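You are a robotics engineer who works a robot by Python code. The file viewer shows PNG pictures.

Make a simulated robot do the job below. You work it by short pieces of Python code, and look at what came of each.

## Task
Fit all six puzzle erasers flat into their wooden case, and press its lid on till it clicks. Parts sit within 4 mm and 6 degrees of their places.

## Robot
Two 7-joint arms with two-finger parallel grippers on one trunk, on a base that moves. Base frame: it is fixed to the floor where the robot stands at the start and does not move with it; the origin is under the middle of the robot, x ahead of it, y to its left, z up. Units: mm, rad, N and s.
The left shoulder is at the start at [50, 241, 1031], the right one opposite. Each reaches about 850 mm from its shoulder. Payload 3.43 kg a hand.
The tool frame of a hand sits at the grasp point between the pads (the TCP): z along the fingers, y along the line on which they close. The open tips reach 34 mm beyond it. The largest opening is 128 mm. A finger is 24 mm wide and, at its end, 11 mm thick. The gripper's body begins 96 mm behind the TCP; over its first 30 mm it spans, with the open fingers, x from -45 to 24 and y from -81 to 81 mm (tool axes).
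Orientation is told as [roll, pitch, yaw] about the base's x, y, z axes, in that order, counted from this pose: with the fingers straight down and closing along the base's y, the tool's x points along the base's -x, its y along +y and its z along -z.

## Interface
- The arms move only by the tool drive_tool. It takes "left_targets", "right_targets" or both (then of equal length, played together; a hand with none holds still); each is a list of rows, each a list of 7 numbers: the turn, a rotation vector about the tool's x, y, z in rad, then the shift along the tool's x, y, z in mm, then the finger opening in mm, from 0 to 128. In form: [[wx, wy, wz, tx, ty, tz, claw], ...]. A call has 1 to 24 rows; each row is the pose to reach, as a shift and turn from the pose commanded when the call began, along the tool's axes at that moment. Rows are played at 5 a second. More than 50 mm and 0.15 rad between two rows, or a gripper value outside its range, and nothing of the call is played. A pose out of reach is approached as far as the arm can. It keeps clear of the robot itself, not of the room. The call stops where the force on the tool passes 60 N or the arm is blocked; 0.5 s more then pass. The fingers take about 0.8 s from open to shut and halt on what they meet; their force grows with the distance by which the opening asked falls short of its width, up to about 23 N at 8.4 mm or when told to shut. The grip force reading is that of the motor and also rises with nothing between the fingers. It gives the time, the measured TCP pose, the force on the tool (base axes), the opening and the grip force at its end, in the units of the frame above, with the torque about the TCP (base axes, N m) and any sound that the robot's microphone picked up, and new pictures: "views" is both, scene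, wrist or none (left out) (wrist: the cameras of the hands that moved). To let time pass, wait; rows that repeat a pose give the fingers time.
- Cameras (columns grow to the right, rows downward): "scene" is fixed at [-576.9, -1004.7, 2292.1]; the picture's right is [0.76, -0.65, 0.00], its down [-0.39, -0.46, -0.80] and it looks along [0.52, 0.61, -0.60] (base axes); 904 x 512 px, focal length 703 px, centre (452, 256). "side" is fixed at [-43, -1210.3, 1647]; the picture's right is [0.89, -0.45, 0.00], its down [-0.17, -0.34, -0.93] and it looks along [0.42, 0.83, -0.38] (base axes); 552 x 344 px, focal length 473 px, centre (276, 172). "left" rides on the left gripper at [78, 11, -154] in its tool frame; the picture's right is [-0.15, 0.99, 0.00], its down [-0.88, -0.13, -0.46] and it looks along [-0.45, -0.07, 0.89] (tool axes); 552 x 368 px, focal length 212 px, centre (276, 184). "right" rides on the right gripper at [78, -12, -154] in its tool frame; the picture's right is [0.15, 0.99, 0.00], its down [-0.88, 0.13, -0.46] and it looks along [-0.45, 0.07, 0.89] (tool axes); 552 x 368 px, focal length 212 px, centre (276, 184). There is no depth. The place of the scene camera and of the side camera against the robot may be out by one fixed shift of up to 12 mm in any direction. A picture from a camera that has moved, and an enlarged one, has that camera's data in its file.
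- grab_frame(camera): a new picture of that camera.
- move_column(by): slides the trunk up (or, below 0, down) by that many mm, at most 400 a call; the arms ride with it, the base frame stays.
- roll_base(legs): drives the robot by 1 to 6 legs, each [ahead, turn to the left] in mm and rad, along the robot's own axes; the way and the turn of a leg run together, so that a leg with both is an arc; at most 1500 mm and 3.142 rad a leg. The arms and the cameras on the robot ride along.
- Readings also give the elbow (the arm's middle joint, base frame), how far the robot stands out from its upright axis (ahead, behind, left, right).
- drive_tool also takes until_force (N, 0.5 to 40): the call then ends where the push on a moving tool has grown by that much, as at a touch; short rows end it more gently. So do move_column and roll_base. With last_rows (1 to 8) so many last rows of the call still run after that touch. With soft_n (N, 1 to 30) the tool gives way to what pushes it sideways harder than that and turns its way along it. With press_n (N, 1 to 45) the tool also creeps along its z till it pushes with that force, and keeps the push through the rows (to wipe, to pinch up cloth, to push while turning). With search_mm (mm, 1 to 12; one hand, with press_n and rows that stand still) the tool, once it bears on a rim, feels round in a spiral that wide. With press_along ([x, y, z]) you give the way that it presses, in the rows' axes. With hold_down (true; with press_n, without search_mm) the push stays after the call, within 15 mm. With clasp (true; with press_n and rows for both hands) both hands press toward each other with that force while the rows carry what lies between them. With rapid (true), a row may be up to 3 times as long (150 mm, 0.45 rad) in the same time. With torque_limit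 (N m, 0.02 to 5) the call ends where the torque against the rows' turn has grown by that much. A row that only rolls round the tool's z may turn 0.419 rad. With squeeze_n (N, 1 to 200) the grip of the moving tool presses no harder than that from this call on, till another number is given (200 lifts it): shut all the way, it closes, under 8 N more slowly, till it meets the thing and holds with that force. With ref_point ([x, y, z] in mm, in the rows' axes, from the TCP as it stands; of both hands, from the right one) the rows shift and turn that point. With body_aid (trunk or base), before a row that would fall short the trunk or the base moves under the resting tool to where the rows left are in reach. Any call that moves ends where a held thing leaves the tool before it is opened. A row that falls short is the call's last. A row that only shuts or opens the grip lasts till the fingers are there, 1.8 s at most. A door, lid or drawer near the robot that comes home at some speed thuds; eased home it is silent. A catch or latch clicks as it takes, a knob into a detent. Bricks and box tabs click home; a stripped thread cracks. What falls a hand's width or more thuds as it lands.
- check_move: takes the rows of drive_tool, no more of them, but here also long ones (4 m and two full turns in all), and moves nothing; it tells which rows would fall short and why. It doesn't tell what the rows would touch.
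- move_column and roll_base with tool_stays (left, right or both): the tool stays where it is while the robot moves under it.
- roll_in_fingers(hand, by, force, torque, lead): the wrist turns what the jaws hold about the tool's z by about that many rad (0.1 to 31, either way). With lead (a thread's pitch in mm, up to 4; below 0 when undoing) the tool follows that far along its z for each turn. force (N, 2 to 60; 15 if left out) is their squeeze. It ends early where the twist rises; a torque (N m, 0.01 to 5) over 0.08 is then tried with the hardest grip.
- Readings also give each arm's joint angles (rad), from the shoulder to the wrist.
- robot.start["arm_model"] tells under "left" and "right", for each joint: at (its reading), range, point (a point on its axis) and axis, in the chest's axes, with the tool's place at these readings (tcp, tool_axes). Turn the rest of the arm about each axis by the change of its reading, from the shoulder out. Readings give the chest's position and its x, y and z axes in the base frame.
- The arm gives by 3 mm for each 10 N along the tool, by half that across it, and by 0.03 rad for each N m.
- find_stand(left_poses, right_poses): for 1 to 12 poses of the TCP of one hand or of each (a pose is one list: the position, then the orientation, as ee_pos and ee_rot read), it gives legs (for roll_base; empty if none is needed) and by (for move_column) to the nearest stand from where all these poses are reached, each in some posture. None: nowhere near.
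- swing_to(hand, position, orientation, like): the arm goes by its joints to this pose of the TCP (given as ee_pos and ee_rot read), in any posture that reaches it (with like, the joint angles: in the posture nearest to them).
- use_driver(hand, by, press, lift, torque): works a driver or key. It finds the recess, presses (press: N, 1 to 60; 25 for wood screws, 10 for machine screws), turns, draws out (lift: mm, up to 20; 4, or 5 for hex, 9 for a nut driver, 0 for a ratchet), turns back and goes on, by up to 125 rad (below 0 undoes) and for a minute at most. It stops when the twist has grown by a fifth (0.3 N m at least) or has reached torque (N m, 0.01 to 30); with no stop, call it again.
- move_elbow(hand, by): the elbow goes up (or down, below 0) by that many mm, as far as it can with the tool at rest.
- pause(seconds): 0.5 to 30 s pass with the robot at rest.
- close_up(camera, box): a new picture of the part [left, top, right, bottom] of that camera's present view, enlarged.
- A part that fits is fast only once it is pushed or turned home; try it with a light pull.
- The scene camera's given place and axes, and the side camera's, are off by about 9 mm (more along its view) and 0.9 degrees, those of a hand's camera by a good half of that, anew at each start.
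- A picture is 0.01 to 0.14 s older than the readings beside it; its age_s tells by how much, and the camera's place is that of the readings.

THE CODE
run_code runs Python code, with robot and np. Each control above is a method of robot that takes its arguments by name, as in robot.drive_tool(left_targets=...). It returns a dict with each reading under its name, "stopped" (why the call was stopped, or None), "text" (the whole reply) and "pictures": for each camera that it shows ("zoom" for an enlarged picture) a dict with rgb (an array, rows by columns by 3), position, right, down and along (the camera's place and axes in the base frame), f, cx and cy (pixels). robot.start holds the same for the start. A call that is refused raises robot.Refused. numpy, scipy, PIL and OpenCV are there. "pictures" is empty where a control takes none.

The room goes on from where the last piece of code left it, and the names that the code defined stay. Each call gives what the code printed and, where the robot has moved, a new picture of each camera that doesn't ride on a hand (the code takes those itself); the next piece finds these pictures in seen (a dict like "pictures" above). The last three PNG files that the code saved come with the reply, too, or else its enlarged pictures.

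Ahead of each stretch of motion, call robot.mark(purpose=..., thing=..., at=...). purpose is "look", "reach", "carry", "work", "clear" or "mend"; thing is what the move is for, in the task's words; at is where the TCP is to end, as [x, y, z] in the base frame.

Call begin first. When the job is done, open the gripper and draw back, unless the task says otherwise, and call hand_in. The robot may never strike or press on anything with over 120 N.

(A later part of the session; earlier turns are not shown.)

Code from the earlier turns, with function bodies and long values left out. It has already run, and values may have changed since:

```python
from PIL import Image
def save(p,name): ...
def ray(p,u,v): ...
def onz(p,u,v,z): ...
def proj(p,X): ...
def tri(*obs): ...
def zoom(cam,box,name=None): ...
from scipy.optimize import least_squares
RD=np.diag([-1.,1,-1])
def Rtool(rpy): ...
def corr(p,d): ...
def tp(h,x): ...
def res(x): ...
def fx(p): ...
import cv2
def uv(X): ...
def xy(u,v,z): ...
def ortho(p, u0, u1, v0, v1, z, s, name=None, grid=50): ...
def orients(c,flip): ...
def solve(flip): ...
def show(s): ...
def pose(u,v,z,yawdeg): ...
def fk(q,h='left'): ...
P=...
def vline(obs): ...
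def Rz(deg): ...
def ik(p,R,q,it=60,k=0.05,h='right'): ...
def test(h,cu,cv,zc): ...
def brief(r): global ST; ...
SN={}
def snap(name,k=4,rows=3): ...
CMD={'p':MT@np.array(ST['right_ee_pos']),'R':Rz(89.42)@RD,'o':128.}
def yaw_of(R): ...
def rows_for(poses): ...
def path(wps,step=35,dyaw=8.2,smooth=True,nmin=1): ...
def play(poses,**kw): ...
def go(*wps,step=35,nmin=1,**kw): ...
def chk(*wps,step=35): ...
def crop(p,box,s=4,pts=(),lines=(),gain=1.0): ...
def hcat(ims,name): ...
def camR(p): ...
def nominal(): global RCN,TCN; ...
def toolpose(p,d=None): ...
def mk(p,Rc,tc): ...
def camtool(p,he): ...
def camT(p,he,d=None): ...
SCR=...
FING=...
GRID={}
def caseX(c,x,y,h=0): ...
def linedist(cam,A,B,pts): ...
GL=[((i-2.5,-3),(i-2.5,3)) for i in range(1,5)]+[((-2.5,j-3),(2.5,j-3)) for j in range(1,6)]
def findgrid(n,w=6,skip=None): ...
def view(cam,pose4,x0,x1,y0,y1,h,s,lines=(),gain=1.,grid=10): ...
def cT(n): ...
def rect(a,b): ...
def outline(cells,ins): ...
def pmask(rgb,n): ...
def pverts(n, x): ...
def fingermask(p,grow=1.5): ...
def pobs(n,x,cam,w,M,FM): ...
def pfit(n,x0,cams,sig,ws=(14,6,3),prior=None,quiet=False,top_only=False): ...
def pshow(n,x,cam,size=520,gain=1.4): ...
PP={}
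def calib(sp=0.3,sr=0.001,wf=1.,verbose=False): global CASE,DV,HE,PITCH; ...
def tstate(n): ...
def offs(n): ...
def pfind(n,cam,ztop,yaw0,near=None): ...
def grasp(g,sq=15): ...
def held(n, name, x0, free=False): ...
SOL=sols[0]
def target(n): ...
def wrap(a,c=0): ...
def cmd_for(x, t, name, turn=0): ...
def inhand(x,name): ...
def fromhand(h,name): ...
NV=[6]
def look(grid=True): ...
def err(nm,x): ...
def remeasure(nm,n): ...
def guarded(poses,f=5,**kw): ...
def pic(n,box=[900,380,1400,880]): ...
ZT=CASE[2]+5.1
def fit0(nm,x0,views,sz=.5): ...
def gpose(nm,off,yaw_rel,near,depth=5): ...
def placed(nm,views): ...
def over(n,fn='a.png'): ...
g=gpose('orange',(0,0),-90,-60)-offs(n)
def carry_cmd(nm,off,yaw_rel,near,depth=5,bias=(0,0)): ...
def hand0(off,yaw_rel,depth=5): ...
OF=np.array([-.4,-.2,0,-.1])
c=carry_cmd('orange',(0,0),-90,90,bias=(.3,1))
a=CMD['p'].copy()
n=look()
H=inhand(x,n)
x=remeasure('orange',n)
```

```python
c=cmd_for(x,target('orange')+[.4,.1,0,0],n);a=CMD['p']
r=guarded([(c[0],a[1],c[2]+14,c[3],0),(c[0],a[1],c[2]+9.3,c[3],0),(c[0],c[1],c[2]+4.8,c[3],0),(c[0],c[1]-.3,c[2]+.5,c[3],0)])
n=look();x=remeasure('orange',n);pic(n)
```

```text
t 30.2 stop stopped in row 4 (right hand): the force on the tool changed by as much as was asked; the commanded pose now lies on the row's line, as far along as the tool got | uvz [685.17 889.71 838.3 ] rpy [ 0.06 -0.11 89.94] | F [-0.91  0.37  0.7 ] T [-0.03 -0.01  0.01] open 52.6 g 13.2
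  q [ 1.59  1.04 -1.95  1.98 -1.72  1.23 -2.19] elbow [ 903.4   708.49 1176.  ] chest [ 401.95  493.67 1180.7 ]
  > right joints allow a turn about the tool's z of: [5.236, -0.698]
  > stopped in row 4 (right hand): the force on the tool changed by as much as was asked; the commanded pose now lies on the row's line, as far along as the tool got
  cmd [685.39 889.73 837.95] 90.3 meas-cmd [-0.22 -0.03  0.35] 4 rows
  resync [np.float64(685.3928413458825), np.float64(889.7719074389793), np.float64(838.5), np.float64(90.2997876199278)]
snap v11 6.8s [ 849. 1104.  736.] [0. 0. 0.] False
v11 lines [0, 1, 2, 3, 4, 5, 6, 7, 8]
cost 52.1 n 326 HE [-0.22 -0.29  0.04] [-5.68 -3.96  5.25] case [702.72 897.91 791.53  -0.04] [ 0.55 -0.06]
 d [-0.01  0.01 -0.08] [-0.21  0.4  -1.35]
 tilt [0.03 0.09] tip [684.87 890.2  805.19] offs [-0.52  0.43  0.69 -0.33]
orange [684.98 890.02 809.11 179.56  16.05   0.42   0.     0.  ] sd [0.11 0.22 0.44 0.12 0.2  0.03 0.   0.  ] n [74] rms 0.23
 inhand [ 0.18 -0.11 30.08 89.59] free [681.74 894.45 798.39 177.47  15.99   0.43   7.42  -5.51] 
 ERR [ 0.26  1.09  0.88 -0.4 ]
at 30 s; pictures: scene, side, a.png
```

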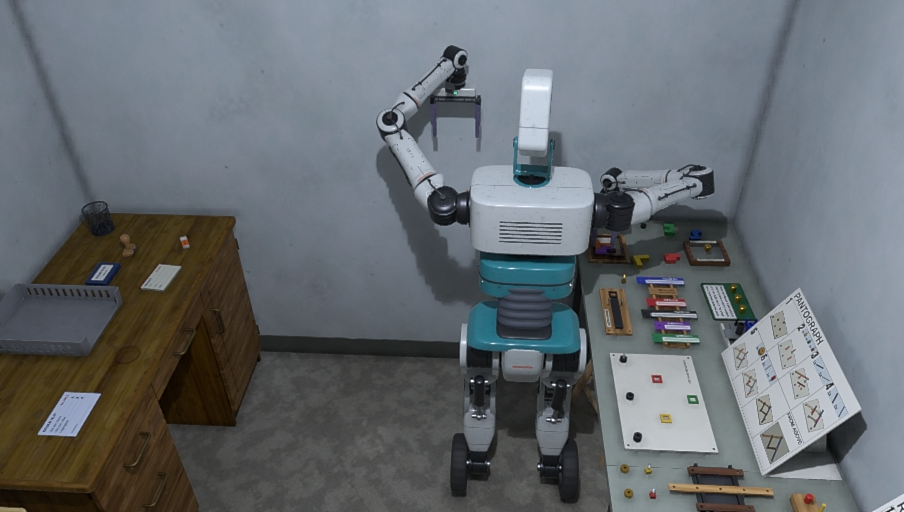

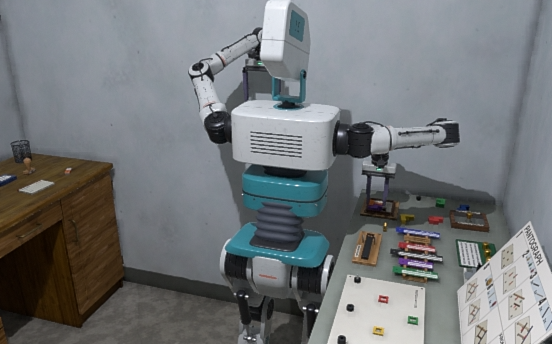

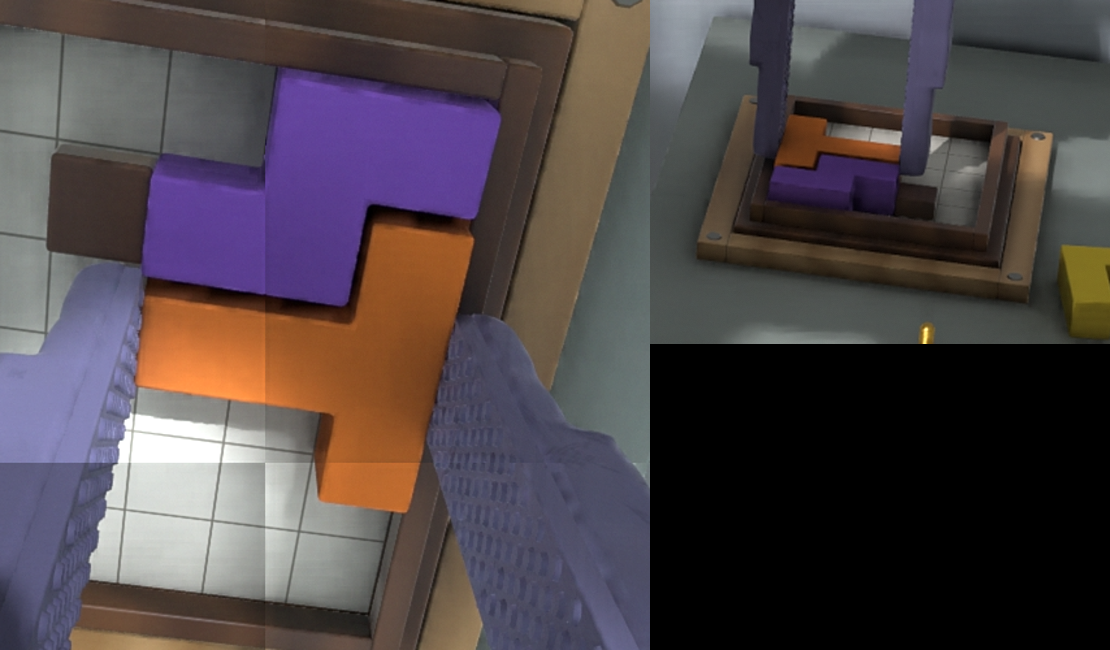

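```python
def target(n):
    c=np.array(list(SOL[n][1]));m=(c.max(0)+c.min(0)+1)/2
    return np.r_[caseX(CASE,(m[0]-2.5)*18,(m[1]-3)*18,17.3),CASE[3]+90*SOL[n][0][1]]
ZT=CASE[2]+5.3
PP['yellow']=fit0('yellow',PP['yellow'],['v0','v2','v11'])
a=np.r_[CMD['p'],CMD['yaw']]+[-.8,-2.0,0.1,0.2]
play([(*a,0),(*a,63)])
YO=(0,15.5)   # across the arm that runs along u
g=gpose('yellow',YO,90,98)-OF;print(g)
wp=[(a[0],a[1],a[2]+26,a[3],64),(g[0]-18,g[1]+6,864,g[3],68),(g[0],g[1],g[2]+13,g[3],68)]
chk(*wp)
robot.mark(purpose='reach',thing='yellow eraser',at=list(xy(*g[:3])))
go(*wp,step=28)
n=look();PP['yellow']=fit0('yellow',PP['yellow'],[n],2);placed('purple',[n,'v11']);placed('orange',[n]);over(n)
```

```text
yellow [815.35 822.01 796.54   9.02  16.5    0.42   0.    -0.  ] sd [0.06 0.02 0.12 0.04 0.09 0.02 0.   0.  ] n [95, 102, 283] rms 0.25
t 31.1 stop None | uvz [683.58 887.33 838.4 ] rpy [ 0.   -0.11 90.34] | F [0.07 0.21 0.6 ] T [ 0.01  0.02 -0.03] open 62.8 g 0.1
  q [ 1.59  1.04 -1.95  2.   -1.72  1.23 -2.18] elbow [ 906.76  710.91 1174.1 ] chest [ 402.01  493.6  1180.7 ]
  > right joints allow a turn about the tool's z of: [5.236, -0.698]
  cmd [684.59 887.77 838.6 ] 90.5 meas-cmd [-1.01 -0.44 -0.2 ] 2 rows
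[813.32 837.52 825.54  99.12]
every row is in reach
t 33.1 stop None | uvz [813.06 837.35 837.7 ] rpy [ 0.11 -0.11 98.93] | F [0.02 0.99 0.  ] T [-0.01  0.    0.  ] open 66.6 g 0.1
  q [ 1.58  1.47 -1.95  2.02 -1.73  1.24 -2.73] elbow [ 952.94  589.68 1174.6 ] chest [ 401.94  493.53 1180.7 ]
  > right joints allow a turn about the tool's z of: [5.585, -0.175]
  cmd [813.32 837.52 838.54] 99.12 meas-cmd [-0.26 -0.18 -0.84] 7 rows
snap v12 8.2s [ 849. 1104.  736.] [0. 0. 0.] False
v12 lines [2, 3, 7, 8]
cost 54.4 n 340 HE [-0.22 -0.29  0.08] [-5.57 -3.98  5.04] case [702.66 897.79 791.77  -0.08] [ 0.61 -0.06]
 d [ 0.02 -0.02  0.02] [ 0.73  0.41 -0.14]
 tilt [-0.15  0.13] tip [814.15 838.65 805.49] offs [ 0.83  1.13  0.95 -0.27]
yellow [815.46 822.65 796.68   9.01  16.37   0.41  -0.     0.  ] sd [0.06 0.09 0.29 0.07 0.21 0.03 0.   0.  ] n [206] rms 0.18
purple [685.21 861.03 809.46  -0.95  16.3    0.45  -0.     0.  ] sd [0.04 0.05 0.1  0.1  0.3  0.03 0.   0.  ] n [32, 107] rms 0.28
  placed purple [ 0.6  -0.79  0.39 -0.87]
orange [684.66 888.82 809.07 180.05  16.3    0.4    0.     0.  ] sd [ 1.1  20.    1.    1.25  0.3   0.05  0.    0.  ] n [13] rms 0.15
  placed orange [ 0.02 -0.    0.    0.14]
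at 33 s; pictures: scene, side, a.png
```

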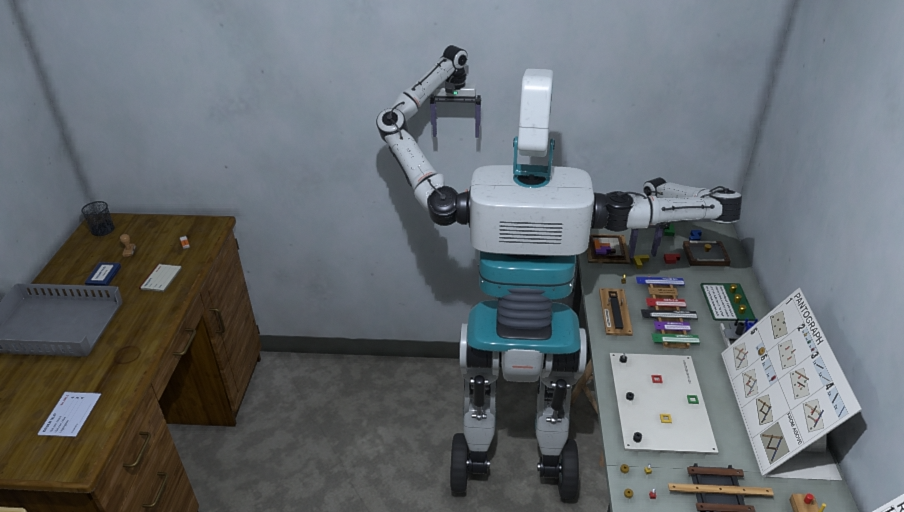

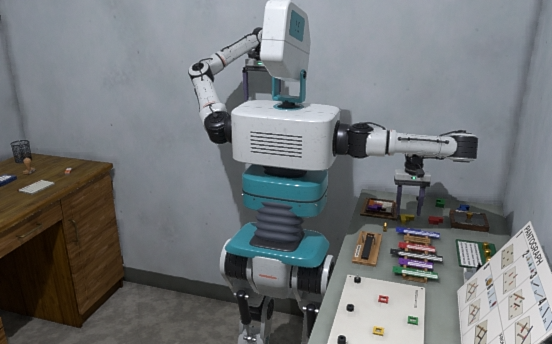

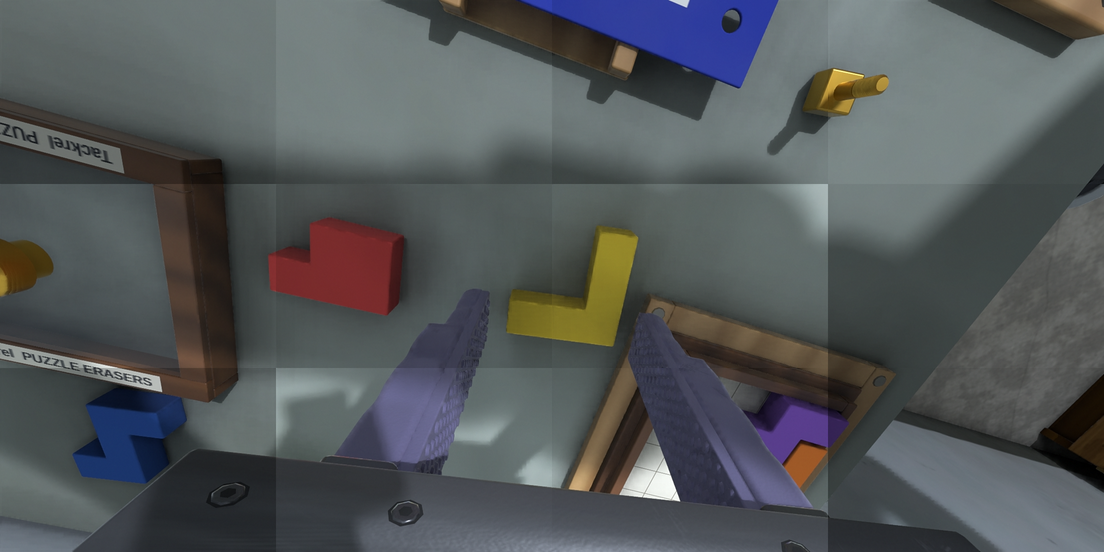

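```python
YO=(-18,-6);o=offs(n)*[1,1,.5,1];g=gpose('yellow',YO,90,98)-o
robot.mark(purpose='reach',thing='yellow eraser',at=list(xy(*g[:3])))
a=np.r_[CMD['p'],CMD['yaw']];b=g+[0,0,9.5,0]
play([(*(a+(b-a)*.55),31),(*b,31)])
assert ST['right_opening']<34
grasp(g);assert 14<ST['right_opening']<19
H=hand0(YO,90);OF=np.array([-.3,-.2,.5,-.1]);c=carry_cmd('yellow',YO,90,-90,bias=(.2,0));a=CMD['p'].copy();print(c)
wp=[(a[0]-2,a[1]+1,a[2]+36,CMD['yaw']-8,0),(c[0]+3,c[1]-2,c[2]+32,c[3]+6,0),(c[0],c[1],c[2]+20,c[3],0)]
P=path(wp,step=24,dyaw=8.5);print(len(P));print(robot.check_move(right_targets=rows_for(P[::2]))['text'])
```

```text
t 34.4 stop None | uvz [797.53 811.99 835.8 ] rpy [-0.06  0.11 98.87] | F [-0.14  0.14  0.2 ] T [-0.   -0.03  0.  ] open 36.2 g 0.0
  q [ 1.56  1.51 -1.96  2.13 -1.79  1.24 -2.65] elbow [ 956.33  575.98 1174.2 ] chest [ 402.01  493.6  1180.7 ]
  > right joints allow a turn about the tool's z of: [5.585, -0.349]
  cmd [797.79 812.78 834.7 ] 99.28 meas-cmd [-0.26 -0.79  1.1 ] 2 rows
Traceback (most recent call last):
  File "code33", line 6, in <module>
    assert ST['right_opening']<34
           ^^^^^^^^^^^^^^^^^^^^^^
AssertionError
at 34 s; pictures: scene, side
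```

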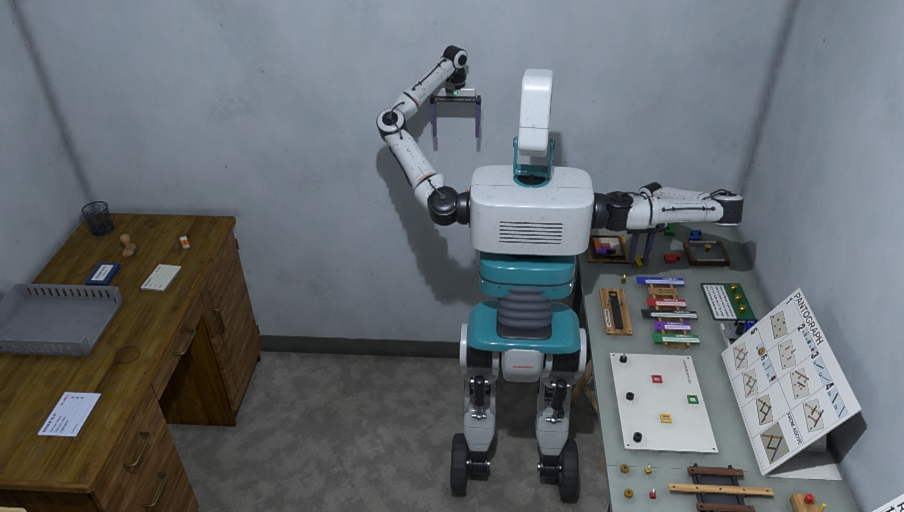

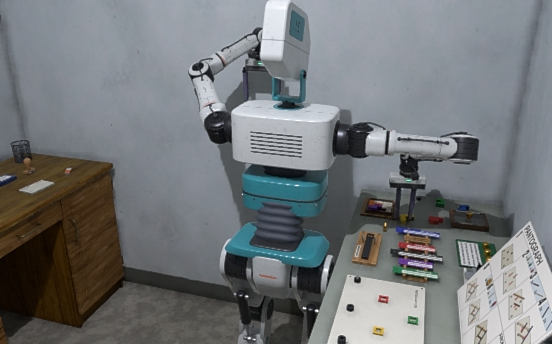

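```python
n=look();x=fit0('yellow',PP['yellow'],[n],2);assert np.linalg.norm(x[:2]-PP['yellow'][:2])<2;PP['yellow']=x
g=gpose('yellow',YO,90,98,5.3)-offs(n)
grasp(g);assert 14<ST['right_opening']<19
H=hand0(YO,90);OF=np.array([-.3,-.2,.5,-.1]);c=carry_cmd('yellow',YO,90,-90,bias=(.2,0));a=CMD['p'].copy();print(c)
wp=[(a[0]-2,a[1]+1,a[2]+36,CMD['yaw']-12,0),(c[0]+3,c[1]-2,c[2]+32,c[3]+6,0),(c[0],c[1],c[2]+20,c[3],0)]
P=path(wp,step=24,dyaw=8.5);print(len(P));print(robot.check_move(right_targets=rows_for(P))['text']);over(n)
```

```text
snap v13 8.7s [ 849. 1104.  736.] [0. 0. 0.] False
v13 lines [6]
cost 58.1 n 348 HE [-0.22 -0.29  0.12] [-5.61 -3.96  5.15] case [702.74 897.72 791.59  -0.12] [ 0.55 -0.07]
 d [ 0.02  0.01 -0.01] [0.   1.14 0.74]
 tilt [ 0.13 -0.06] tip [798.67 813.56 801.79] offs [ 0.88  0.79  1.09 -0.35]
yellow [816.11 822.81 796.55   9.03  16.4    0.42  -0.     0.  ] sd [0.08 0.2  0.43 0.13 0.25 0.04 0.   0.  ] n [127] rms 0.51
t 36.2 stop None | uvz [798.19 813.46 824.2 ] rpy [ 0.    0.11 99.51] | F [-0.64 -0.2  -0.8 ] T [-0.04  0.03  0.01] open 16.4 g 13.6
  q [ 1.54  1.49 -1.97  2.11 -1.8   1.21 -2.65] elbow [ 952.58  580.14 1170.1 ] chest [ 402.01  493.6  1180.7 ]
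  > right joints allow a turn about the tool's z of: [5.585, -0.349]
  cmd [798.4  813.27 824.16] 99.38 meas-cmd [-0.21  0.19  0.04] 3 rows
[739.2  876.84 837.39 -90.02]
23
every row is in reach
at 36 s; pictures: scene, side, a.png
```

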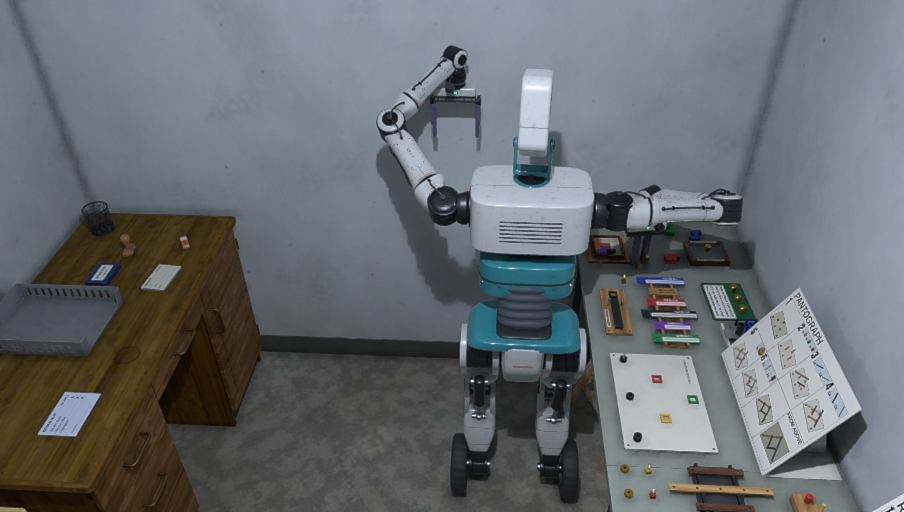

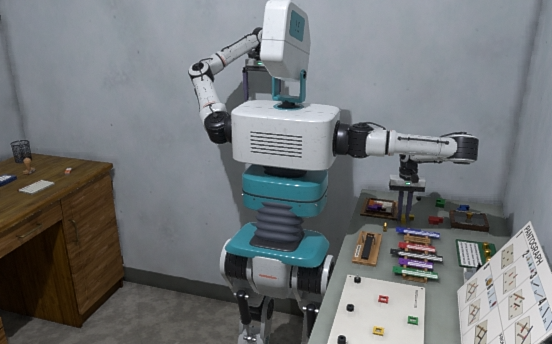

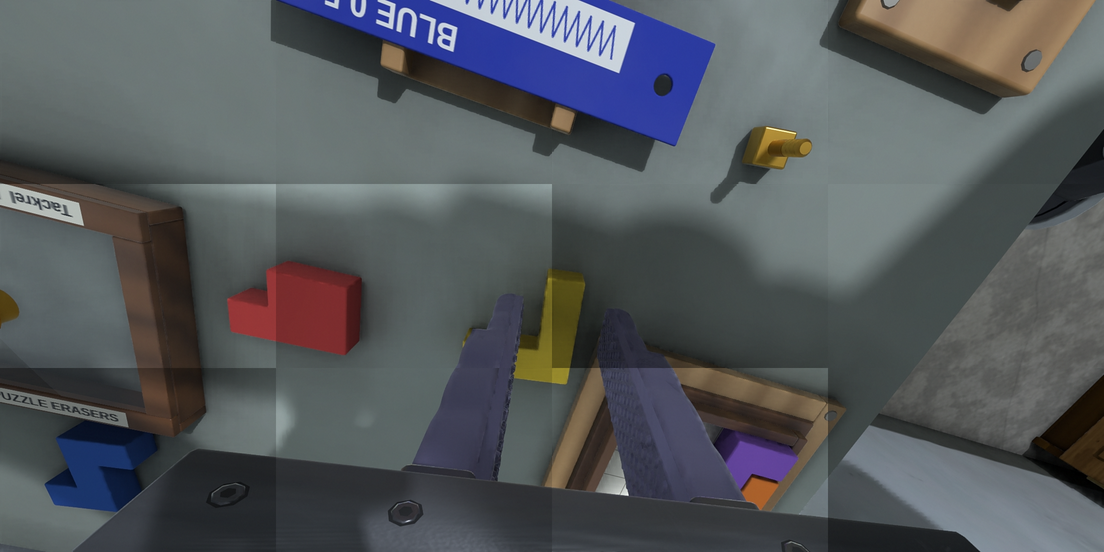

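```python
GRID.pop('v13');DV.pop('v13')
def findscrews(n,show=False):
    cam=cT(n);out={};FM=fingermask(SN[n]);s=10;ims=[]
    for i in(-1,1):
        for j in(-1,1):
            ring=proj(cam,caseX(CASE,i*65+4.2*np.cos(np.arange(8)*np.pi/4),j*74+4.2*np.sin(np.arange(8)*np.pi/4),-3))
            if ring.min()<1 or ring[:,0].max()>2206 or ring[:,1].max()>1102 or FM[ring[:,1].astype(int),ring[:,0].astype(int)].any():continue
            I=np.array(view(cam,CASE,i*65-6,i*65+6,j*74-6,j*74+6,-3,s,grid=0)).astype(float)
            I=cv2.GaussianBlur(I,(0,0),1.5);w=(I[...,0]-I[...,2])/(I[...,0]+I[...,2]+1)
            yy,xx=np.mgrid[:120,:120];rr=np.hypot(xx-59.5,yy-59.5);w0=np.median(w[rr<12]);w1=np.median(w[(rr>42)&(rr<52)])
            if w1-w0<.12:continue
            k,lab,stt,cen=cv2.connectedComponentsWithStats((w<(w0+w1)/2).astype(np.uint8));l=lab[60,60]
            if l==0 or not 2000<stt[l,4]<4300 or max(stt[l,2:4])>80:continue
            d=(cen[l]+.5)/s-6;out[(i,j)]=tuple(proj(cam,caseX(CASE,i*65+d[0],j*74-d[1],-3)))
            if show:print('   ',n,(i,j),np.array([d[0],-d[1]]),stt[l,4])
    return out
for v in('v1','v2','v6','v9','v10','v11','v12'):findscrews(v,True)
robot.mark(purpose='carry',thing='yellow eraser',at=list(xy(*c[:3])))
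play(P)
n=look();findscrews(n,True);x=pfit('yellow',fromhand(H,n),[cT(n)],[20,20,1,10,.2,.03,.001,.001]);H=inhand(x,n);x=remeasure('yellow',n);placed('purple',[n]);placed('orange',[n]);pic(n,[750,380,1250,880])
```

```text
v1 (-1, -1) [0.17 0.14] 2877
    v1 (-1, 1) [ 0.19 -0.06] 2778
    v1 (1, 1) [-0.09 -0.09] 2730
    v2 (-1, -1) [0.16 0.21] 3075
    v2 (-1, 1) [ 0.17 -0.14] 3187
    v2 (1, -1) [0.05 0.17] 3034
    v2 (1, 1) [0.04 0.15] 3125
    v6 (-1, -1) [0.22 0.22] 2940
    v6 (-1, 1) [ 0.19 -0.1 ] 3170
    v9 (-1, -1) [0.14 0.17] 3430
    v9 (1, -1) [ 0.03 -0.21] 3035
    v9 (1, 1) [0.   0.22] 2995
    v10 (-1, -1) [0.33 0.06] 2943
    v10 (-1, 1) [0.13 0.04] 3088
    v10 (1, -1) [0.01 0.17] 2992
    v11 (-1, -1) [0.3  0.07] 2939
    v11 (-1, 1) [ 0.14 -0.12] 3219
    v11 (1, -1) [0.05 0.14] 2997
    v12 (-1, -1) [0.52 1.12] 3224
t 41.2 stop None | uvz [739.01 877.4  858.3 ] rpy [ -0.11  -0.17 -90.2 ] | F [ 0.2  -1.06 -0.8 ] T [-0.02  0.02 -0.02] open 16.4 g 13.6
  q [ 1.58  1.23 -1.88  2.01 -1.7   1.3   0.79] elbow [ 934.37  658.57 1175.4 ] chest [ 402.01  493.6  1180.9 ]
  > right joints allow a turn about the tool's z of: [2.094, -3.665]
  cmd [739.2  876.84 857.39] -90.02 meas-cmd [-0.19  0.56  0.91] 23 rows
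snap v14 10.4s [ 849. 1104.  736.] [0. 0. 0.] False
v14 lines [0, 1, 2, 3, 5, 6, 7, 8]
cost 65.1 n 362 HE [-0.21 -0.29  0.12] [-5.45 -4.    4.72] case [702.69 897.63 792.03  -0.12] [ 0.69 -0.06]
 d [ 0.02  0.01 -0.06] [-0.72  0.79  0.4 ]
 tilt [-0.05 -0.14] tip [739.49 878.33 824.12] offs [ 0.29  1.49  0.73 -0.26]
    v14 (-1, -1) [0.56 0.86] 3015
    v14 (-1, 1) [0.65 0.83] 3137
    v14 (1, 1) [0.33 0.9 ] 2955
yellow [ 721.48  871.85  830.03 -180.03   16.3     0.4    -0.     -0.  ] sd [0.05 0.13 0.28 0.1  0.18 0.03 0.   0.  ] n [63] rms 0.27
yellow [ 721.48  871.87  830.09 -180.03   16.34    0.4    -0.     -0.  ] sd [0.05 0.12 0.25 0.1  0.18 0.03 0.   0.  ] n [63] rms 0.26
 inhand [ -6.56 -17.98  28.06 -89.75] free [ 721.44  871.91  830.1  -179.96   16.35    0.4    -0.23   -0.29] 
 ERR [ 0.85  1.27 20.76  0.09]
purple [684.81 860.71 808.72  -1.62  16.3    0.4    0.    -0.  ] sd [0.24 0.43 0.77 0.21 0.3  0.05 0.   0.  ] n [60] rms 0.26
  placed purple [ 0.19 -0.96 -0.62 -1.5 ]
orange [684.76 889.54 809.27 179.95  16.3    0.41  -0.     0.  ] sd [0.22 0.26 0.67 0.1  0.3  0.05 0.   0.  ] n [103] rms 0.13
  placed orange [ 0.09  0.87 -0.07  0.07]
at 41 s; pictures: scene, side, a.png
```

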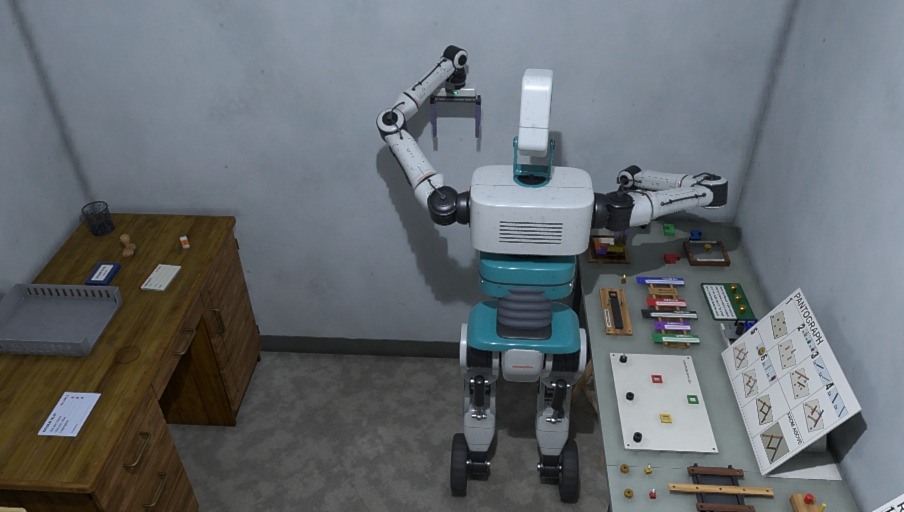

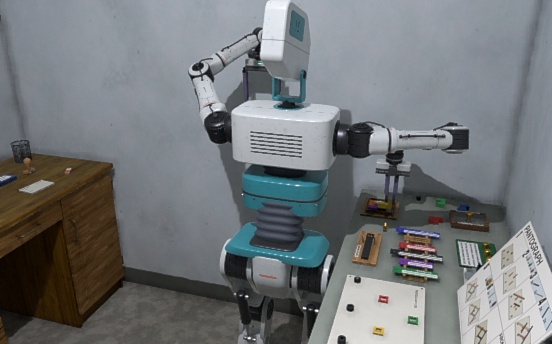

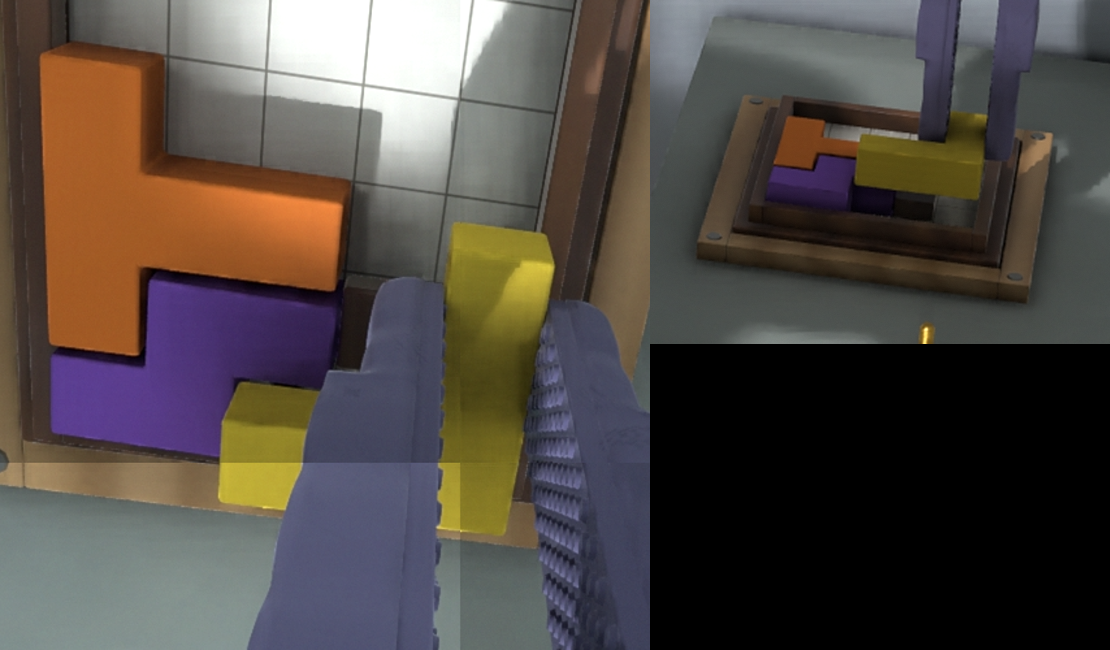

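```python
EP={('v%d'%i):0 for i in range(12)};EP.update(v12=1,v14=1);CUR=[1]
FRAME=CASE.copy()
import inspect
_fs=findscrews
def findscrews2(n,show=False):
    global CASE
    keep=CASE;CASE=FRAME
    try: return _fs(n,show)
    finally: CASE=keep
for v in list(GRID):
    s=findscrews2(v)
    if v!='v0' : SCR[v]=s
CEP={0:np.zeros(3),1:np.zeros(3)}
def calib(sp=0.5,sr=0.001,verbose=False):
    global HE,CASE,DV,FRAME
    vs=sorted(set(SCR)|set(GRID));ne=max(EP[v] for v in vs)+1;k0=12+3*ne
    def f(x):
        he=x[:6];c=x[6:10];fo,fl=x[10:12];ce=x[12:k0].reshape(-1,3)
        r=list(he[:3]/.012)+list(he[3:]/6)+[(fo-1)/2,fl/.7]+list(ce[0]/1.)+list(np.diff(ce,axis=0).ravel()/.5)
        for k,n in enumerate(vs):
            d=x[k0+6*k:k0+6+6*k];cam=camT(SN[n],he,d);r+=list(d[:3]/sr)+list(d[3:]/sp);e=ce[EP[n]];cc=c+[e[0],e[1],0,e[2]]
            for (i,j),q in SCR.get(n,{}).items(): r+=list((proj(cam,caseX(c,i*64.9,j*73.9,-3))-q)/.35)
            if GRID.get(n):
                L=list(GRID[n]);E=np.array([GL[l] for l in L])*18.;q=proj(cam,caseX(cc,E[...,0],E[...,1]));dd=q[:,1]-q[:,0];dd/=np.linalg.norm(dd,axis=1)[:,None]
                Pm=np.array([GRID[n][l] for l in L])-q[:,:1];r+=list(((Pm[...,0]*dd[:,None,1]-Pm[...,1]*dd[:,None,0])/.2).ravel())
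        for n,xx,sg,q in FING: r+=list((proj(camtool(SN[n],he),[xx,sg*(SN[n]['open']/2+fo),34+fl])-q)/1.5)
        return np.array(r)
    s=least_squares(f,np.r_[HE,FRAME,1,0,np.concatenate([CEP.get(e,CEP[max(CEP)]) for e in range(ne)]),np.concatenate([DV.get(n,np.zeros(6)) for n in vs])],x_scale='jac',loss='soft_l1',f_scale=2,ftol=1e-5)
    HE=s.x[:6];FRAME=s.x[6:10];CEP.update({e:s.x[12+3*e:15+3*e] for e in range(ne)});e=CEP[ne-1];CASE=FRAME+[e[0],e[1],0,e[2]]
    DV.update({n:s.x[k0+6*k:k0+6+6*k] for k,n in enumerate(vs)})
    print('cost %.1f n %d'%(s.cost,len(s.fun)),'HE',np.degrees(HE[:3]),HE[3:],'frame',FRAME,'case shift',CEP[0],e)
calib()
x=pfit('yellow',fromhand(H,n),[cT(n)],[20,20,1,10,.2,.03,.001,.001]);print(err('yellow',x))
xp=placed('purple',[n,'v12']);xo=placed('orange',[n,'v12'])
def plines(nm,x):
    Vt=(pverts(nm,x)-CASE[:3])@Rz(CASE[3]);m=len(Vt)//2;return [(Vt[i],Vt[(i+1)%m]) for i in range(m)]
view(cT(n),CASE,-52,28,-62,14,17.3,13,plines('purple',xp)+plines('orange',xo),1.6).save('a.png')
view(cT(n),CASE,-62,62,-66,66,10,8,rect(45.3,54.3),2.).save('b.png')
```

```text
cost 82.2 n 418 HE [-0.22 -0.26  0.04] [-5.73 -4.05  5.09] frame [702.82 897.89 791.67  -0.04] case shift [-0.09 -0.05 -0.01] [-0.49 -0.95 -0.01]
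yellow [ 721.14  871.19  829.73 -179.98   16.33    0.4     0.     -0.  ] sd [0.05 0.13 0.28 0.1  0.18 0.03 0.   0.  ] n [63] rms 0.26
[ 0.84  1.26 20.76  0.06]
purple [684.65 860.34 808.96  -1.44  16.3    0.42   0.    -0.  ] sd [0.06 0.07 0.1  0.2  0.3  0.04 0.   0.  ] n [60, 31] rms 0.26
  placed purple [ 0.35 -0.61 -0.02 -1.4 ]
orange [684.45 888.86 809.02 180.02  16.3    0.41  -0.     0.  ] sd [0.08 0.08 0.15 0.09 0.3  0.05 0.   0.  ] n [103, 11] rms 0.14
  placed orange [0.13 0.91 0.05 0.06]
at 41 s; pictures: a.png, b.png
```

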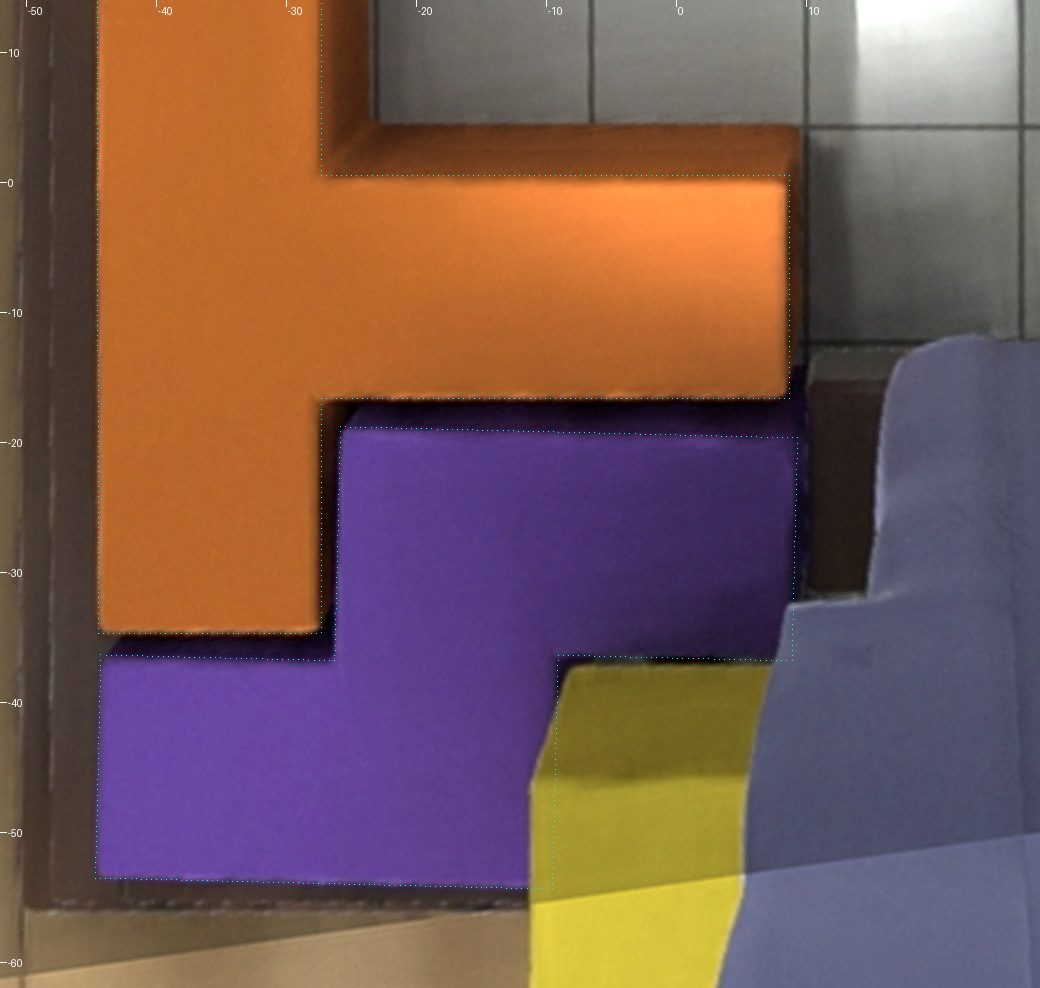

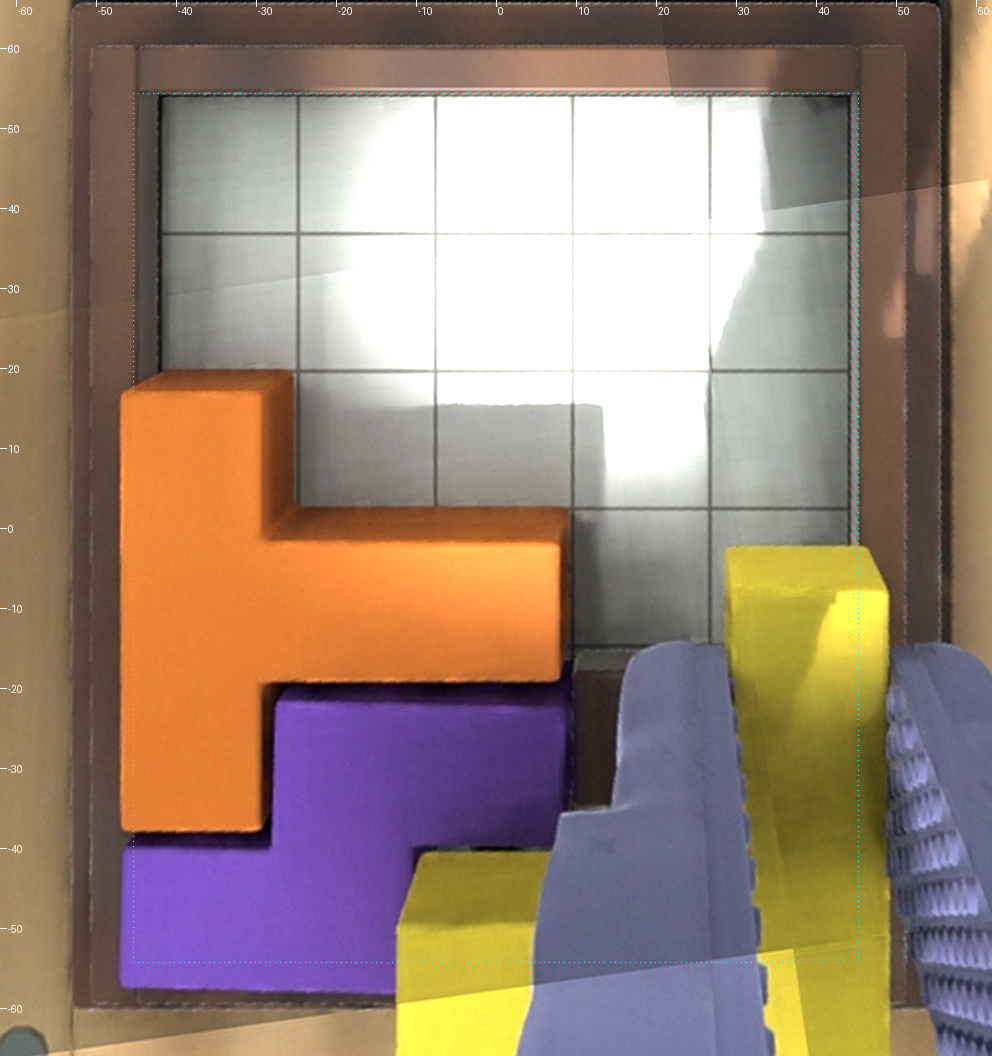

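```python
def look(grid=True,new=False):
    NV[0]+=1;n='v%d'%NV[0];snap(n)
    if new: CUR[0]+=1
    EP[n]=CUR[0]
    if grid:
        findgrid(n);s=findscrews2(n)
        if len(GRID[n])<2: GRID.pop(n)
        if s: SCR[n]=s
        if n in GRID or n in SCR: calib();print(' screws',list(s),'d',np.degrees(DV[n][:3]),DV[n][3:])
    print(' tilt',tstate(n)[2],'tip',tstate(n)[3],'offs',offs(n));return n
c=cmd_for(x,target('yellow'),n)
r=guarded([(c[0],c[1]-1.4,c[2]+19.6,c[3],0),(c[0],c[1]-1.4,c[2]+15.5,c[3],0),(c[0],c[1]-.8,c[2]+13,c[3],0),(c[0],c[1]+.3,c[2]+12,c[3],0)],f=4)
n=look(new=True);x=remeasure('yellow',n);placed('purple',[n]);placed('orange',[n]);pic(n,[750,380,1250,880])
```

```text
t 42.4 stop None | uvz [738.12 874.87 848.3 ] rpy [ -0.17  -0.06 -90.09] | F [-0.06  0.78 -0.5 ] T [-0.02 -0.04  0.  ] open 16.4 g 13.5
  q [ 1.56  1.22 -1.89  2.01 -1.71  1.28  0.8 ] elbow [ 928.55  661.99 1175.5 ] chest [ 402.01  493.6  1180.8 ]
  > right joints allow a turn about the tool's z of: [2.094, -3.665]
  cmd [738.37 875.86 848.63] -90.08 meas-cmd [-0.25 -0.99 -0.33] 4 rows
snap v15 7.9s [ 849. 1104.  736.] [0. 0. 0.] False
v15 lines [0, 1, 2, 3, 6, 7, 8]
cost 84.0 n 447 HE [-0.22 -0.25  0.04] [-5.8  -4.07  5.21] frame [702.87 897.91 791.58  -0.03] case shift [-0.09 -0.05 -0.01] [-0.52 -0.98  0.  ]
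 screws [(-1, -1), (-1, 1), (1, 1)] d [ 0.03 -0.   -0.03] [-0.19 -0.17 -0.28]
 tilt [-0.12 -0.06] tip [737.59 876.11 815.54] offs [-0.78  0.26  0.91  0.02]
yellow [ 719.65  869.43  821.19 -179.71   16.28    0.41    0.     -0.  ] sd [0.04 0.12 0.27 0.11 0.19 0.03 0.   0.  ] n [58] rms 0.15
 inhand [ -6.71 -17.94  28.39 -89.65] free [ 719.7   869.55  820.81 -179.82   16.26    0.41   -1.34    0.27] 
 ERR [-0.68 -0.49 12.31  0.32]
purple [684.54 860.48 808.92  -1.34  16.3    0.4   -0.    -0.  ] sd [0.2  0.35 0.63 0.17 0.3  0.05 0.   0.  ] n [63] rms 0.13
  placed purple [ 0.22 -0.46  0.04 -1.31]
orange [684.35 888.72 808.54 180.06  16.3    0.41  -0.    -0.  ] sd [0.23 0.26 0.66 0.1  0.3  0.05 0.   0.  ] n [107] rms 0.12
  placed orange [ 0.01  0.78 -0.34  0.09]
at 42 s; pictures: scene, side, a.png
```

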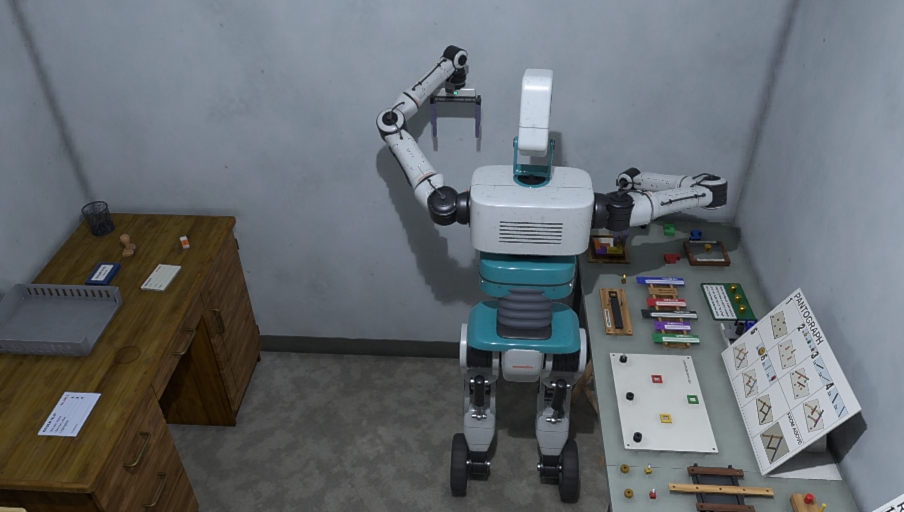

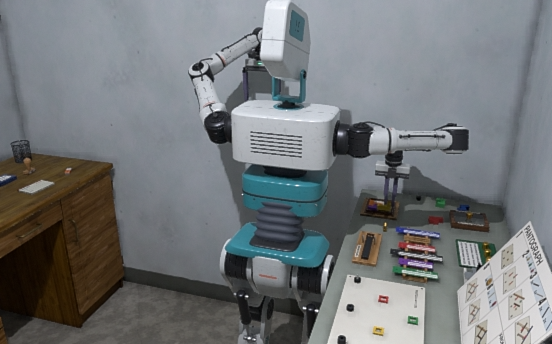

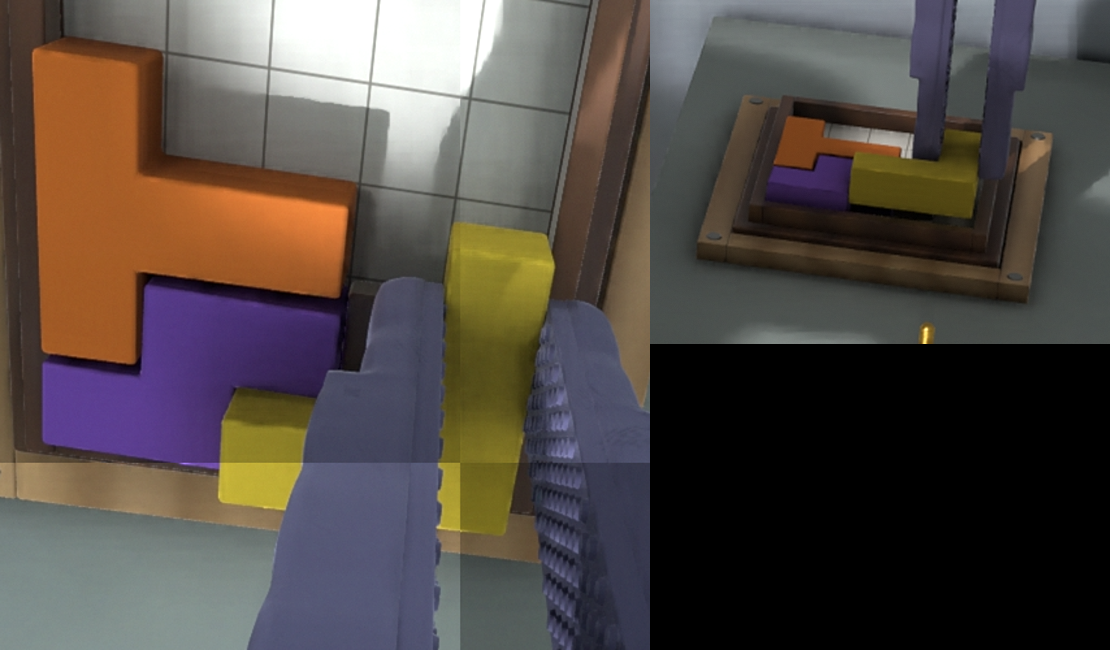

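```python
c=cmd_for(x,target('yellow'),n)
r=guarded([(c[0],c[1]+.5,c[2]+11.3,c[3],0),(c[0],c[1]+.4,c[2]+8,c[3],0),(c[0],c[1]+.2,c[2]+4,c[3],0),(c[0]+.3,c[1],c[2]+.4,c[3],0)],f=5)
n=look();x=remeasure('yellow',n);placed('purple',[n]);placed('orange',[n]);pic(n,[750,380,1250,880])
```

```text
t 43.5 stop None | uvz [739.48 875.77 836.5 ] rpy [ -0.17   0.   -90.6 ] | F [ 0.29  0.28 -0.7 ] T [-0.   -0.03 -0.03] open 16.4 g 13.6
  q [ 1.54  1.22 -1.9   2.   -1.73  1.25  0.81] elbow [ 926.09  662.94 1170.9 ] chest [ 402.01  493.6  1180.8 ]
  > right joints allow a turn about the tool's z of: [2.094, -3.84]
  cmd [739.38 876.25 836.72] -90.4 meas-cmd [ 0.1  -0.48 -0.22] 4 rows
snap v16 8.0s [ 849. 1104.  736.] [0. 0. 0.] False
v16 lines [0, 1, 2, 3, 6, 7, 8]
cost 88.5 n 473 HE [-0.22 -0.25  0.05] [-5.76 -4.08  5.06] frame [702.84 897.86 791.78  -0.03] case shift [-0.09 -0.06 -0.01] [-0.5  -0.98  0.  ]
 screws [(-1, -1), (-1, 1), (1, 1)] d [ 0.03 -0.04 -0.09] [-0.05  0.47 -0.66]
 tilt [-0.21 -0.09] tip [738.66 876.26 803.98] offs [-0.72  0.01  1.26 -0.11]
yellow [ 720.64  869.77  809.85 -180.21   16.28    0.4     0.      0.  ] sd [0.05 0.12 0.27 0.13 0.19 0.03 0.   0.  ] n [58] rms 0.36
 inhand [ -6.66 -17.98  28.2  -89.71] free [ 720.66  869.81  809.71 -180.25   16.27    0.4    -0.43    0.1 ] 
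 ERR [ 0.31 -0.1   0.77 -0.18]
purple [684.33 860.96 808.91   0.16  16.3    0.4    0.    -0.  ] sd [0.2  0.34 0.58 0.16 0.3  0.05 0.   0.  ] n [66] rms 0.12
  placed purple [ 0.    0.07 -0.17  0.19]
orange [684.6  888.91 809.34 180.04  16.3    0.4   -0.     0.  ] sd [0.25 0.28 0.66 0.1  0.3  0.05 0.   0.  ] n [107] rms 0.12
  placed orange [0.26 1.02 0.26 0.07]
at 44 s; pictures: scene, side, a.png
```

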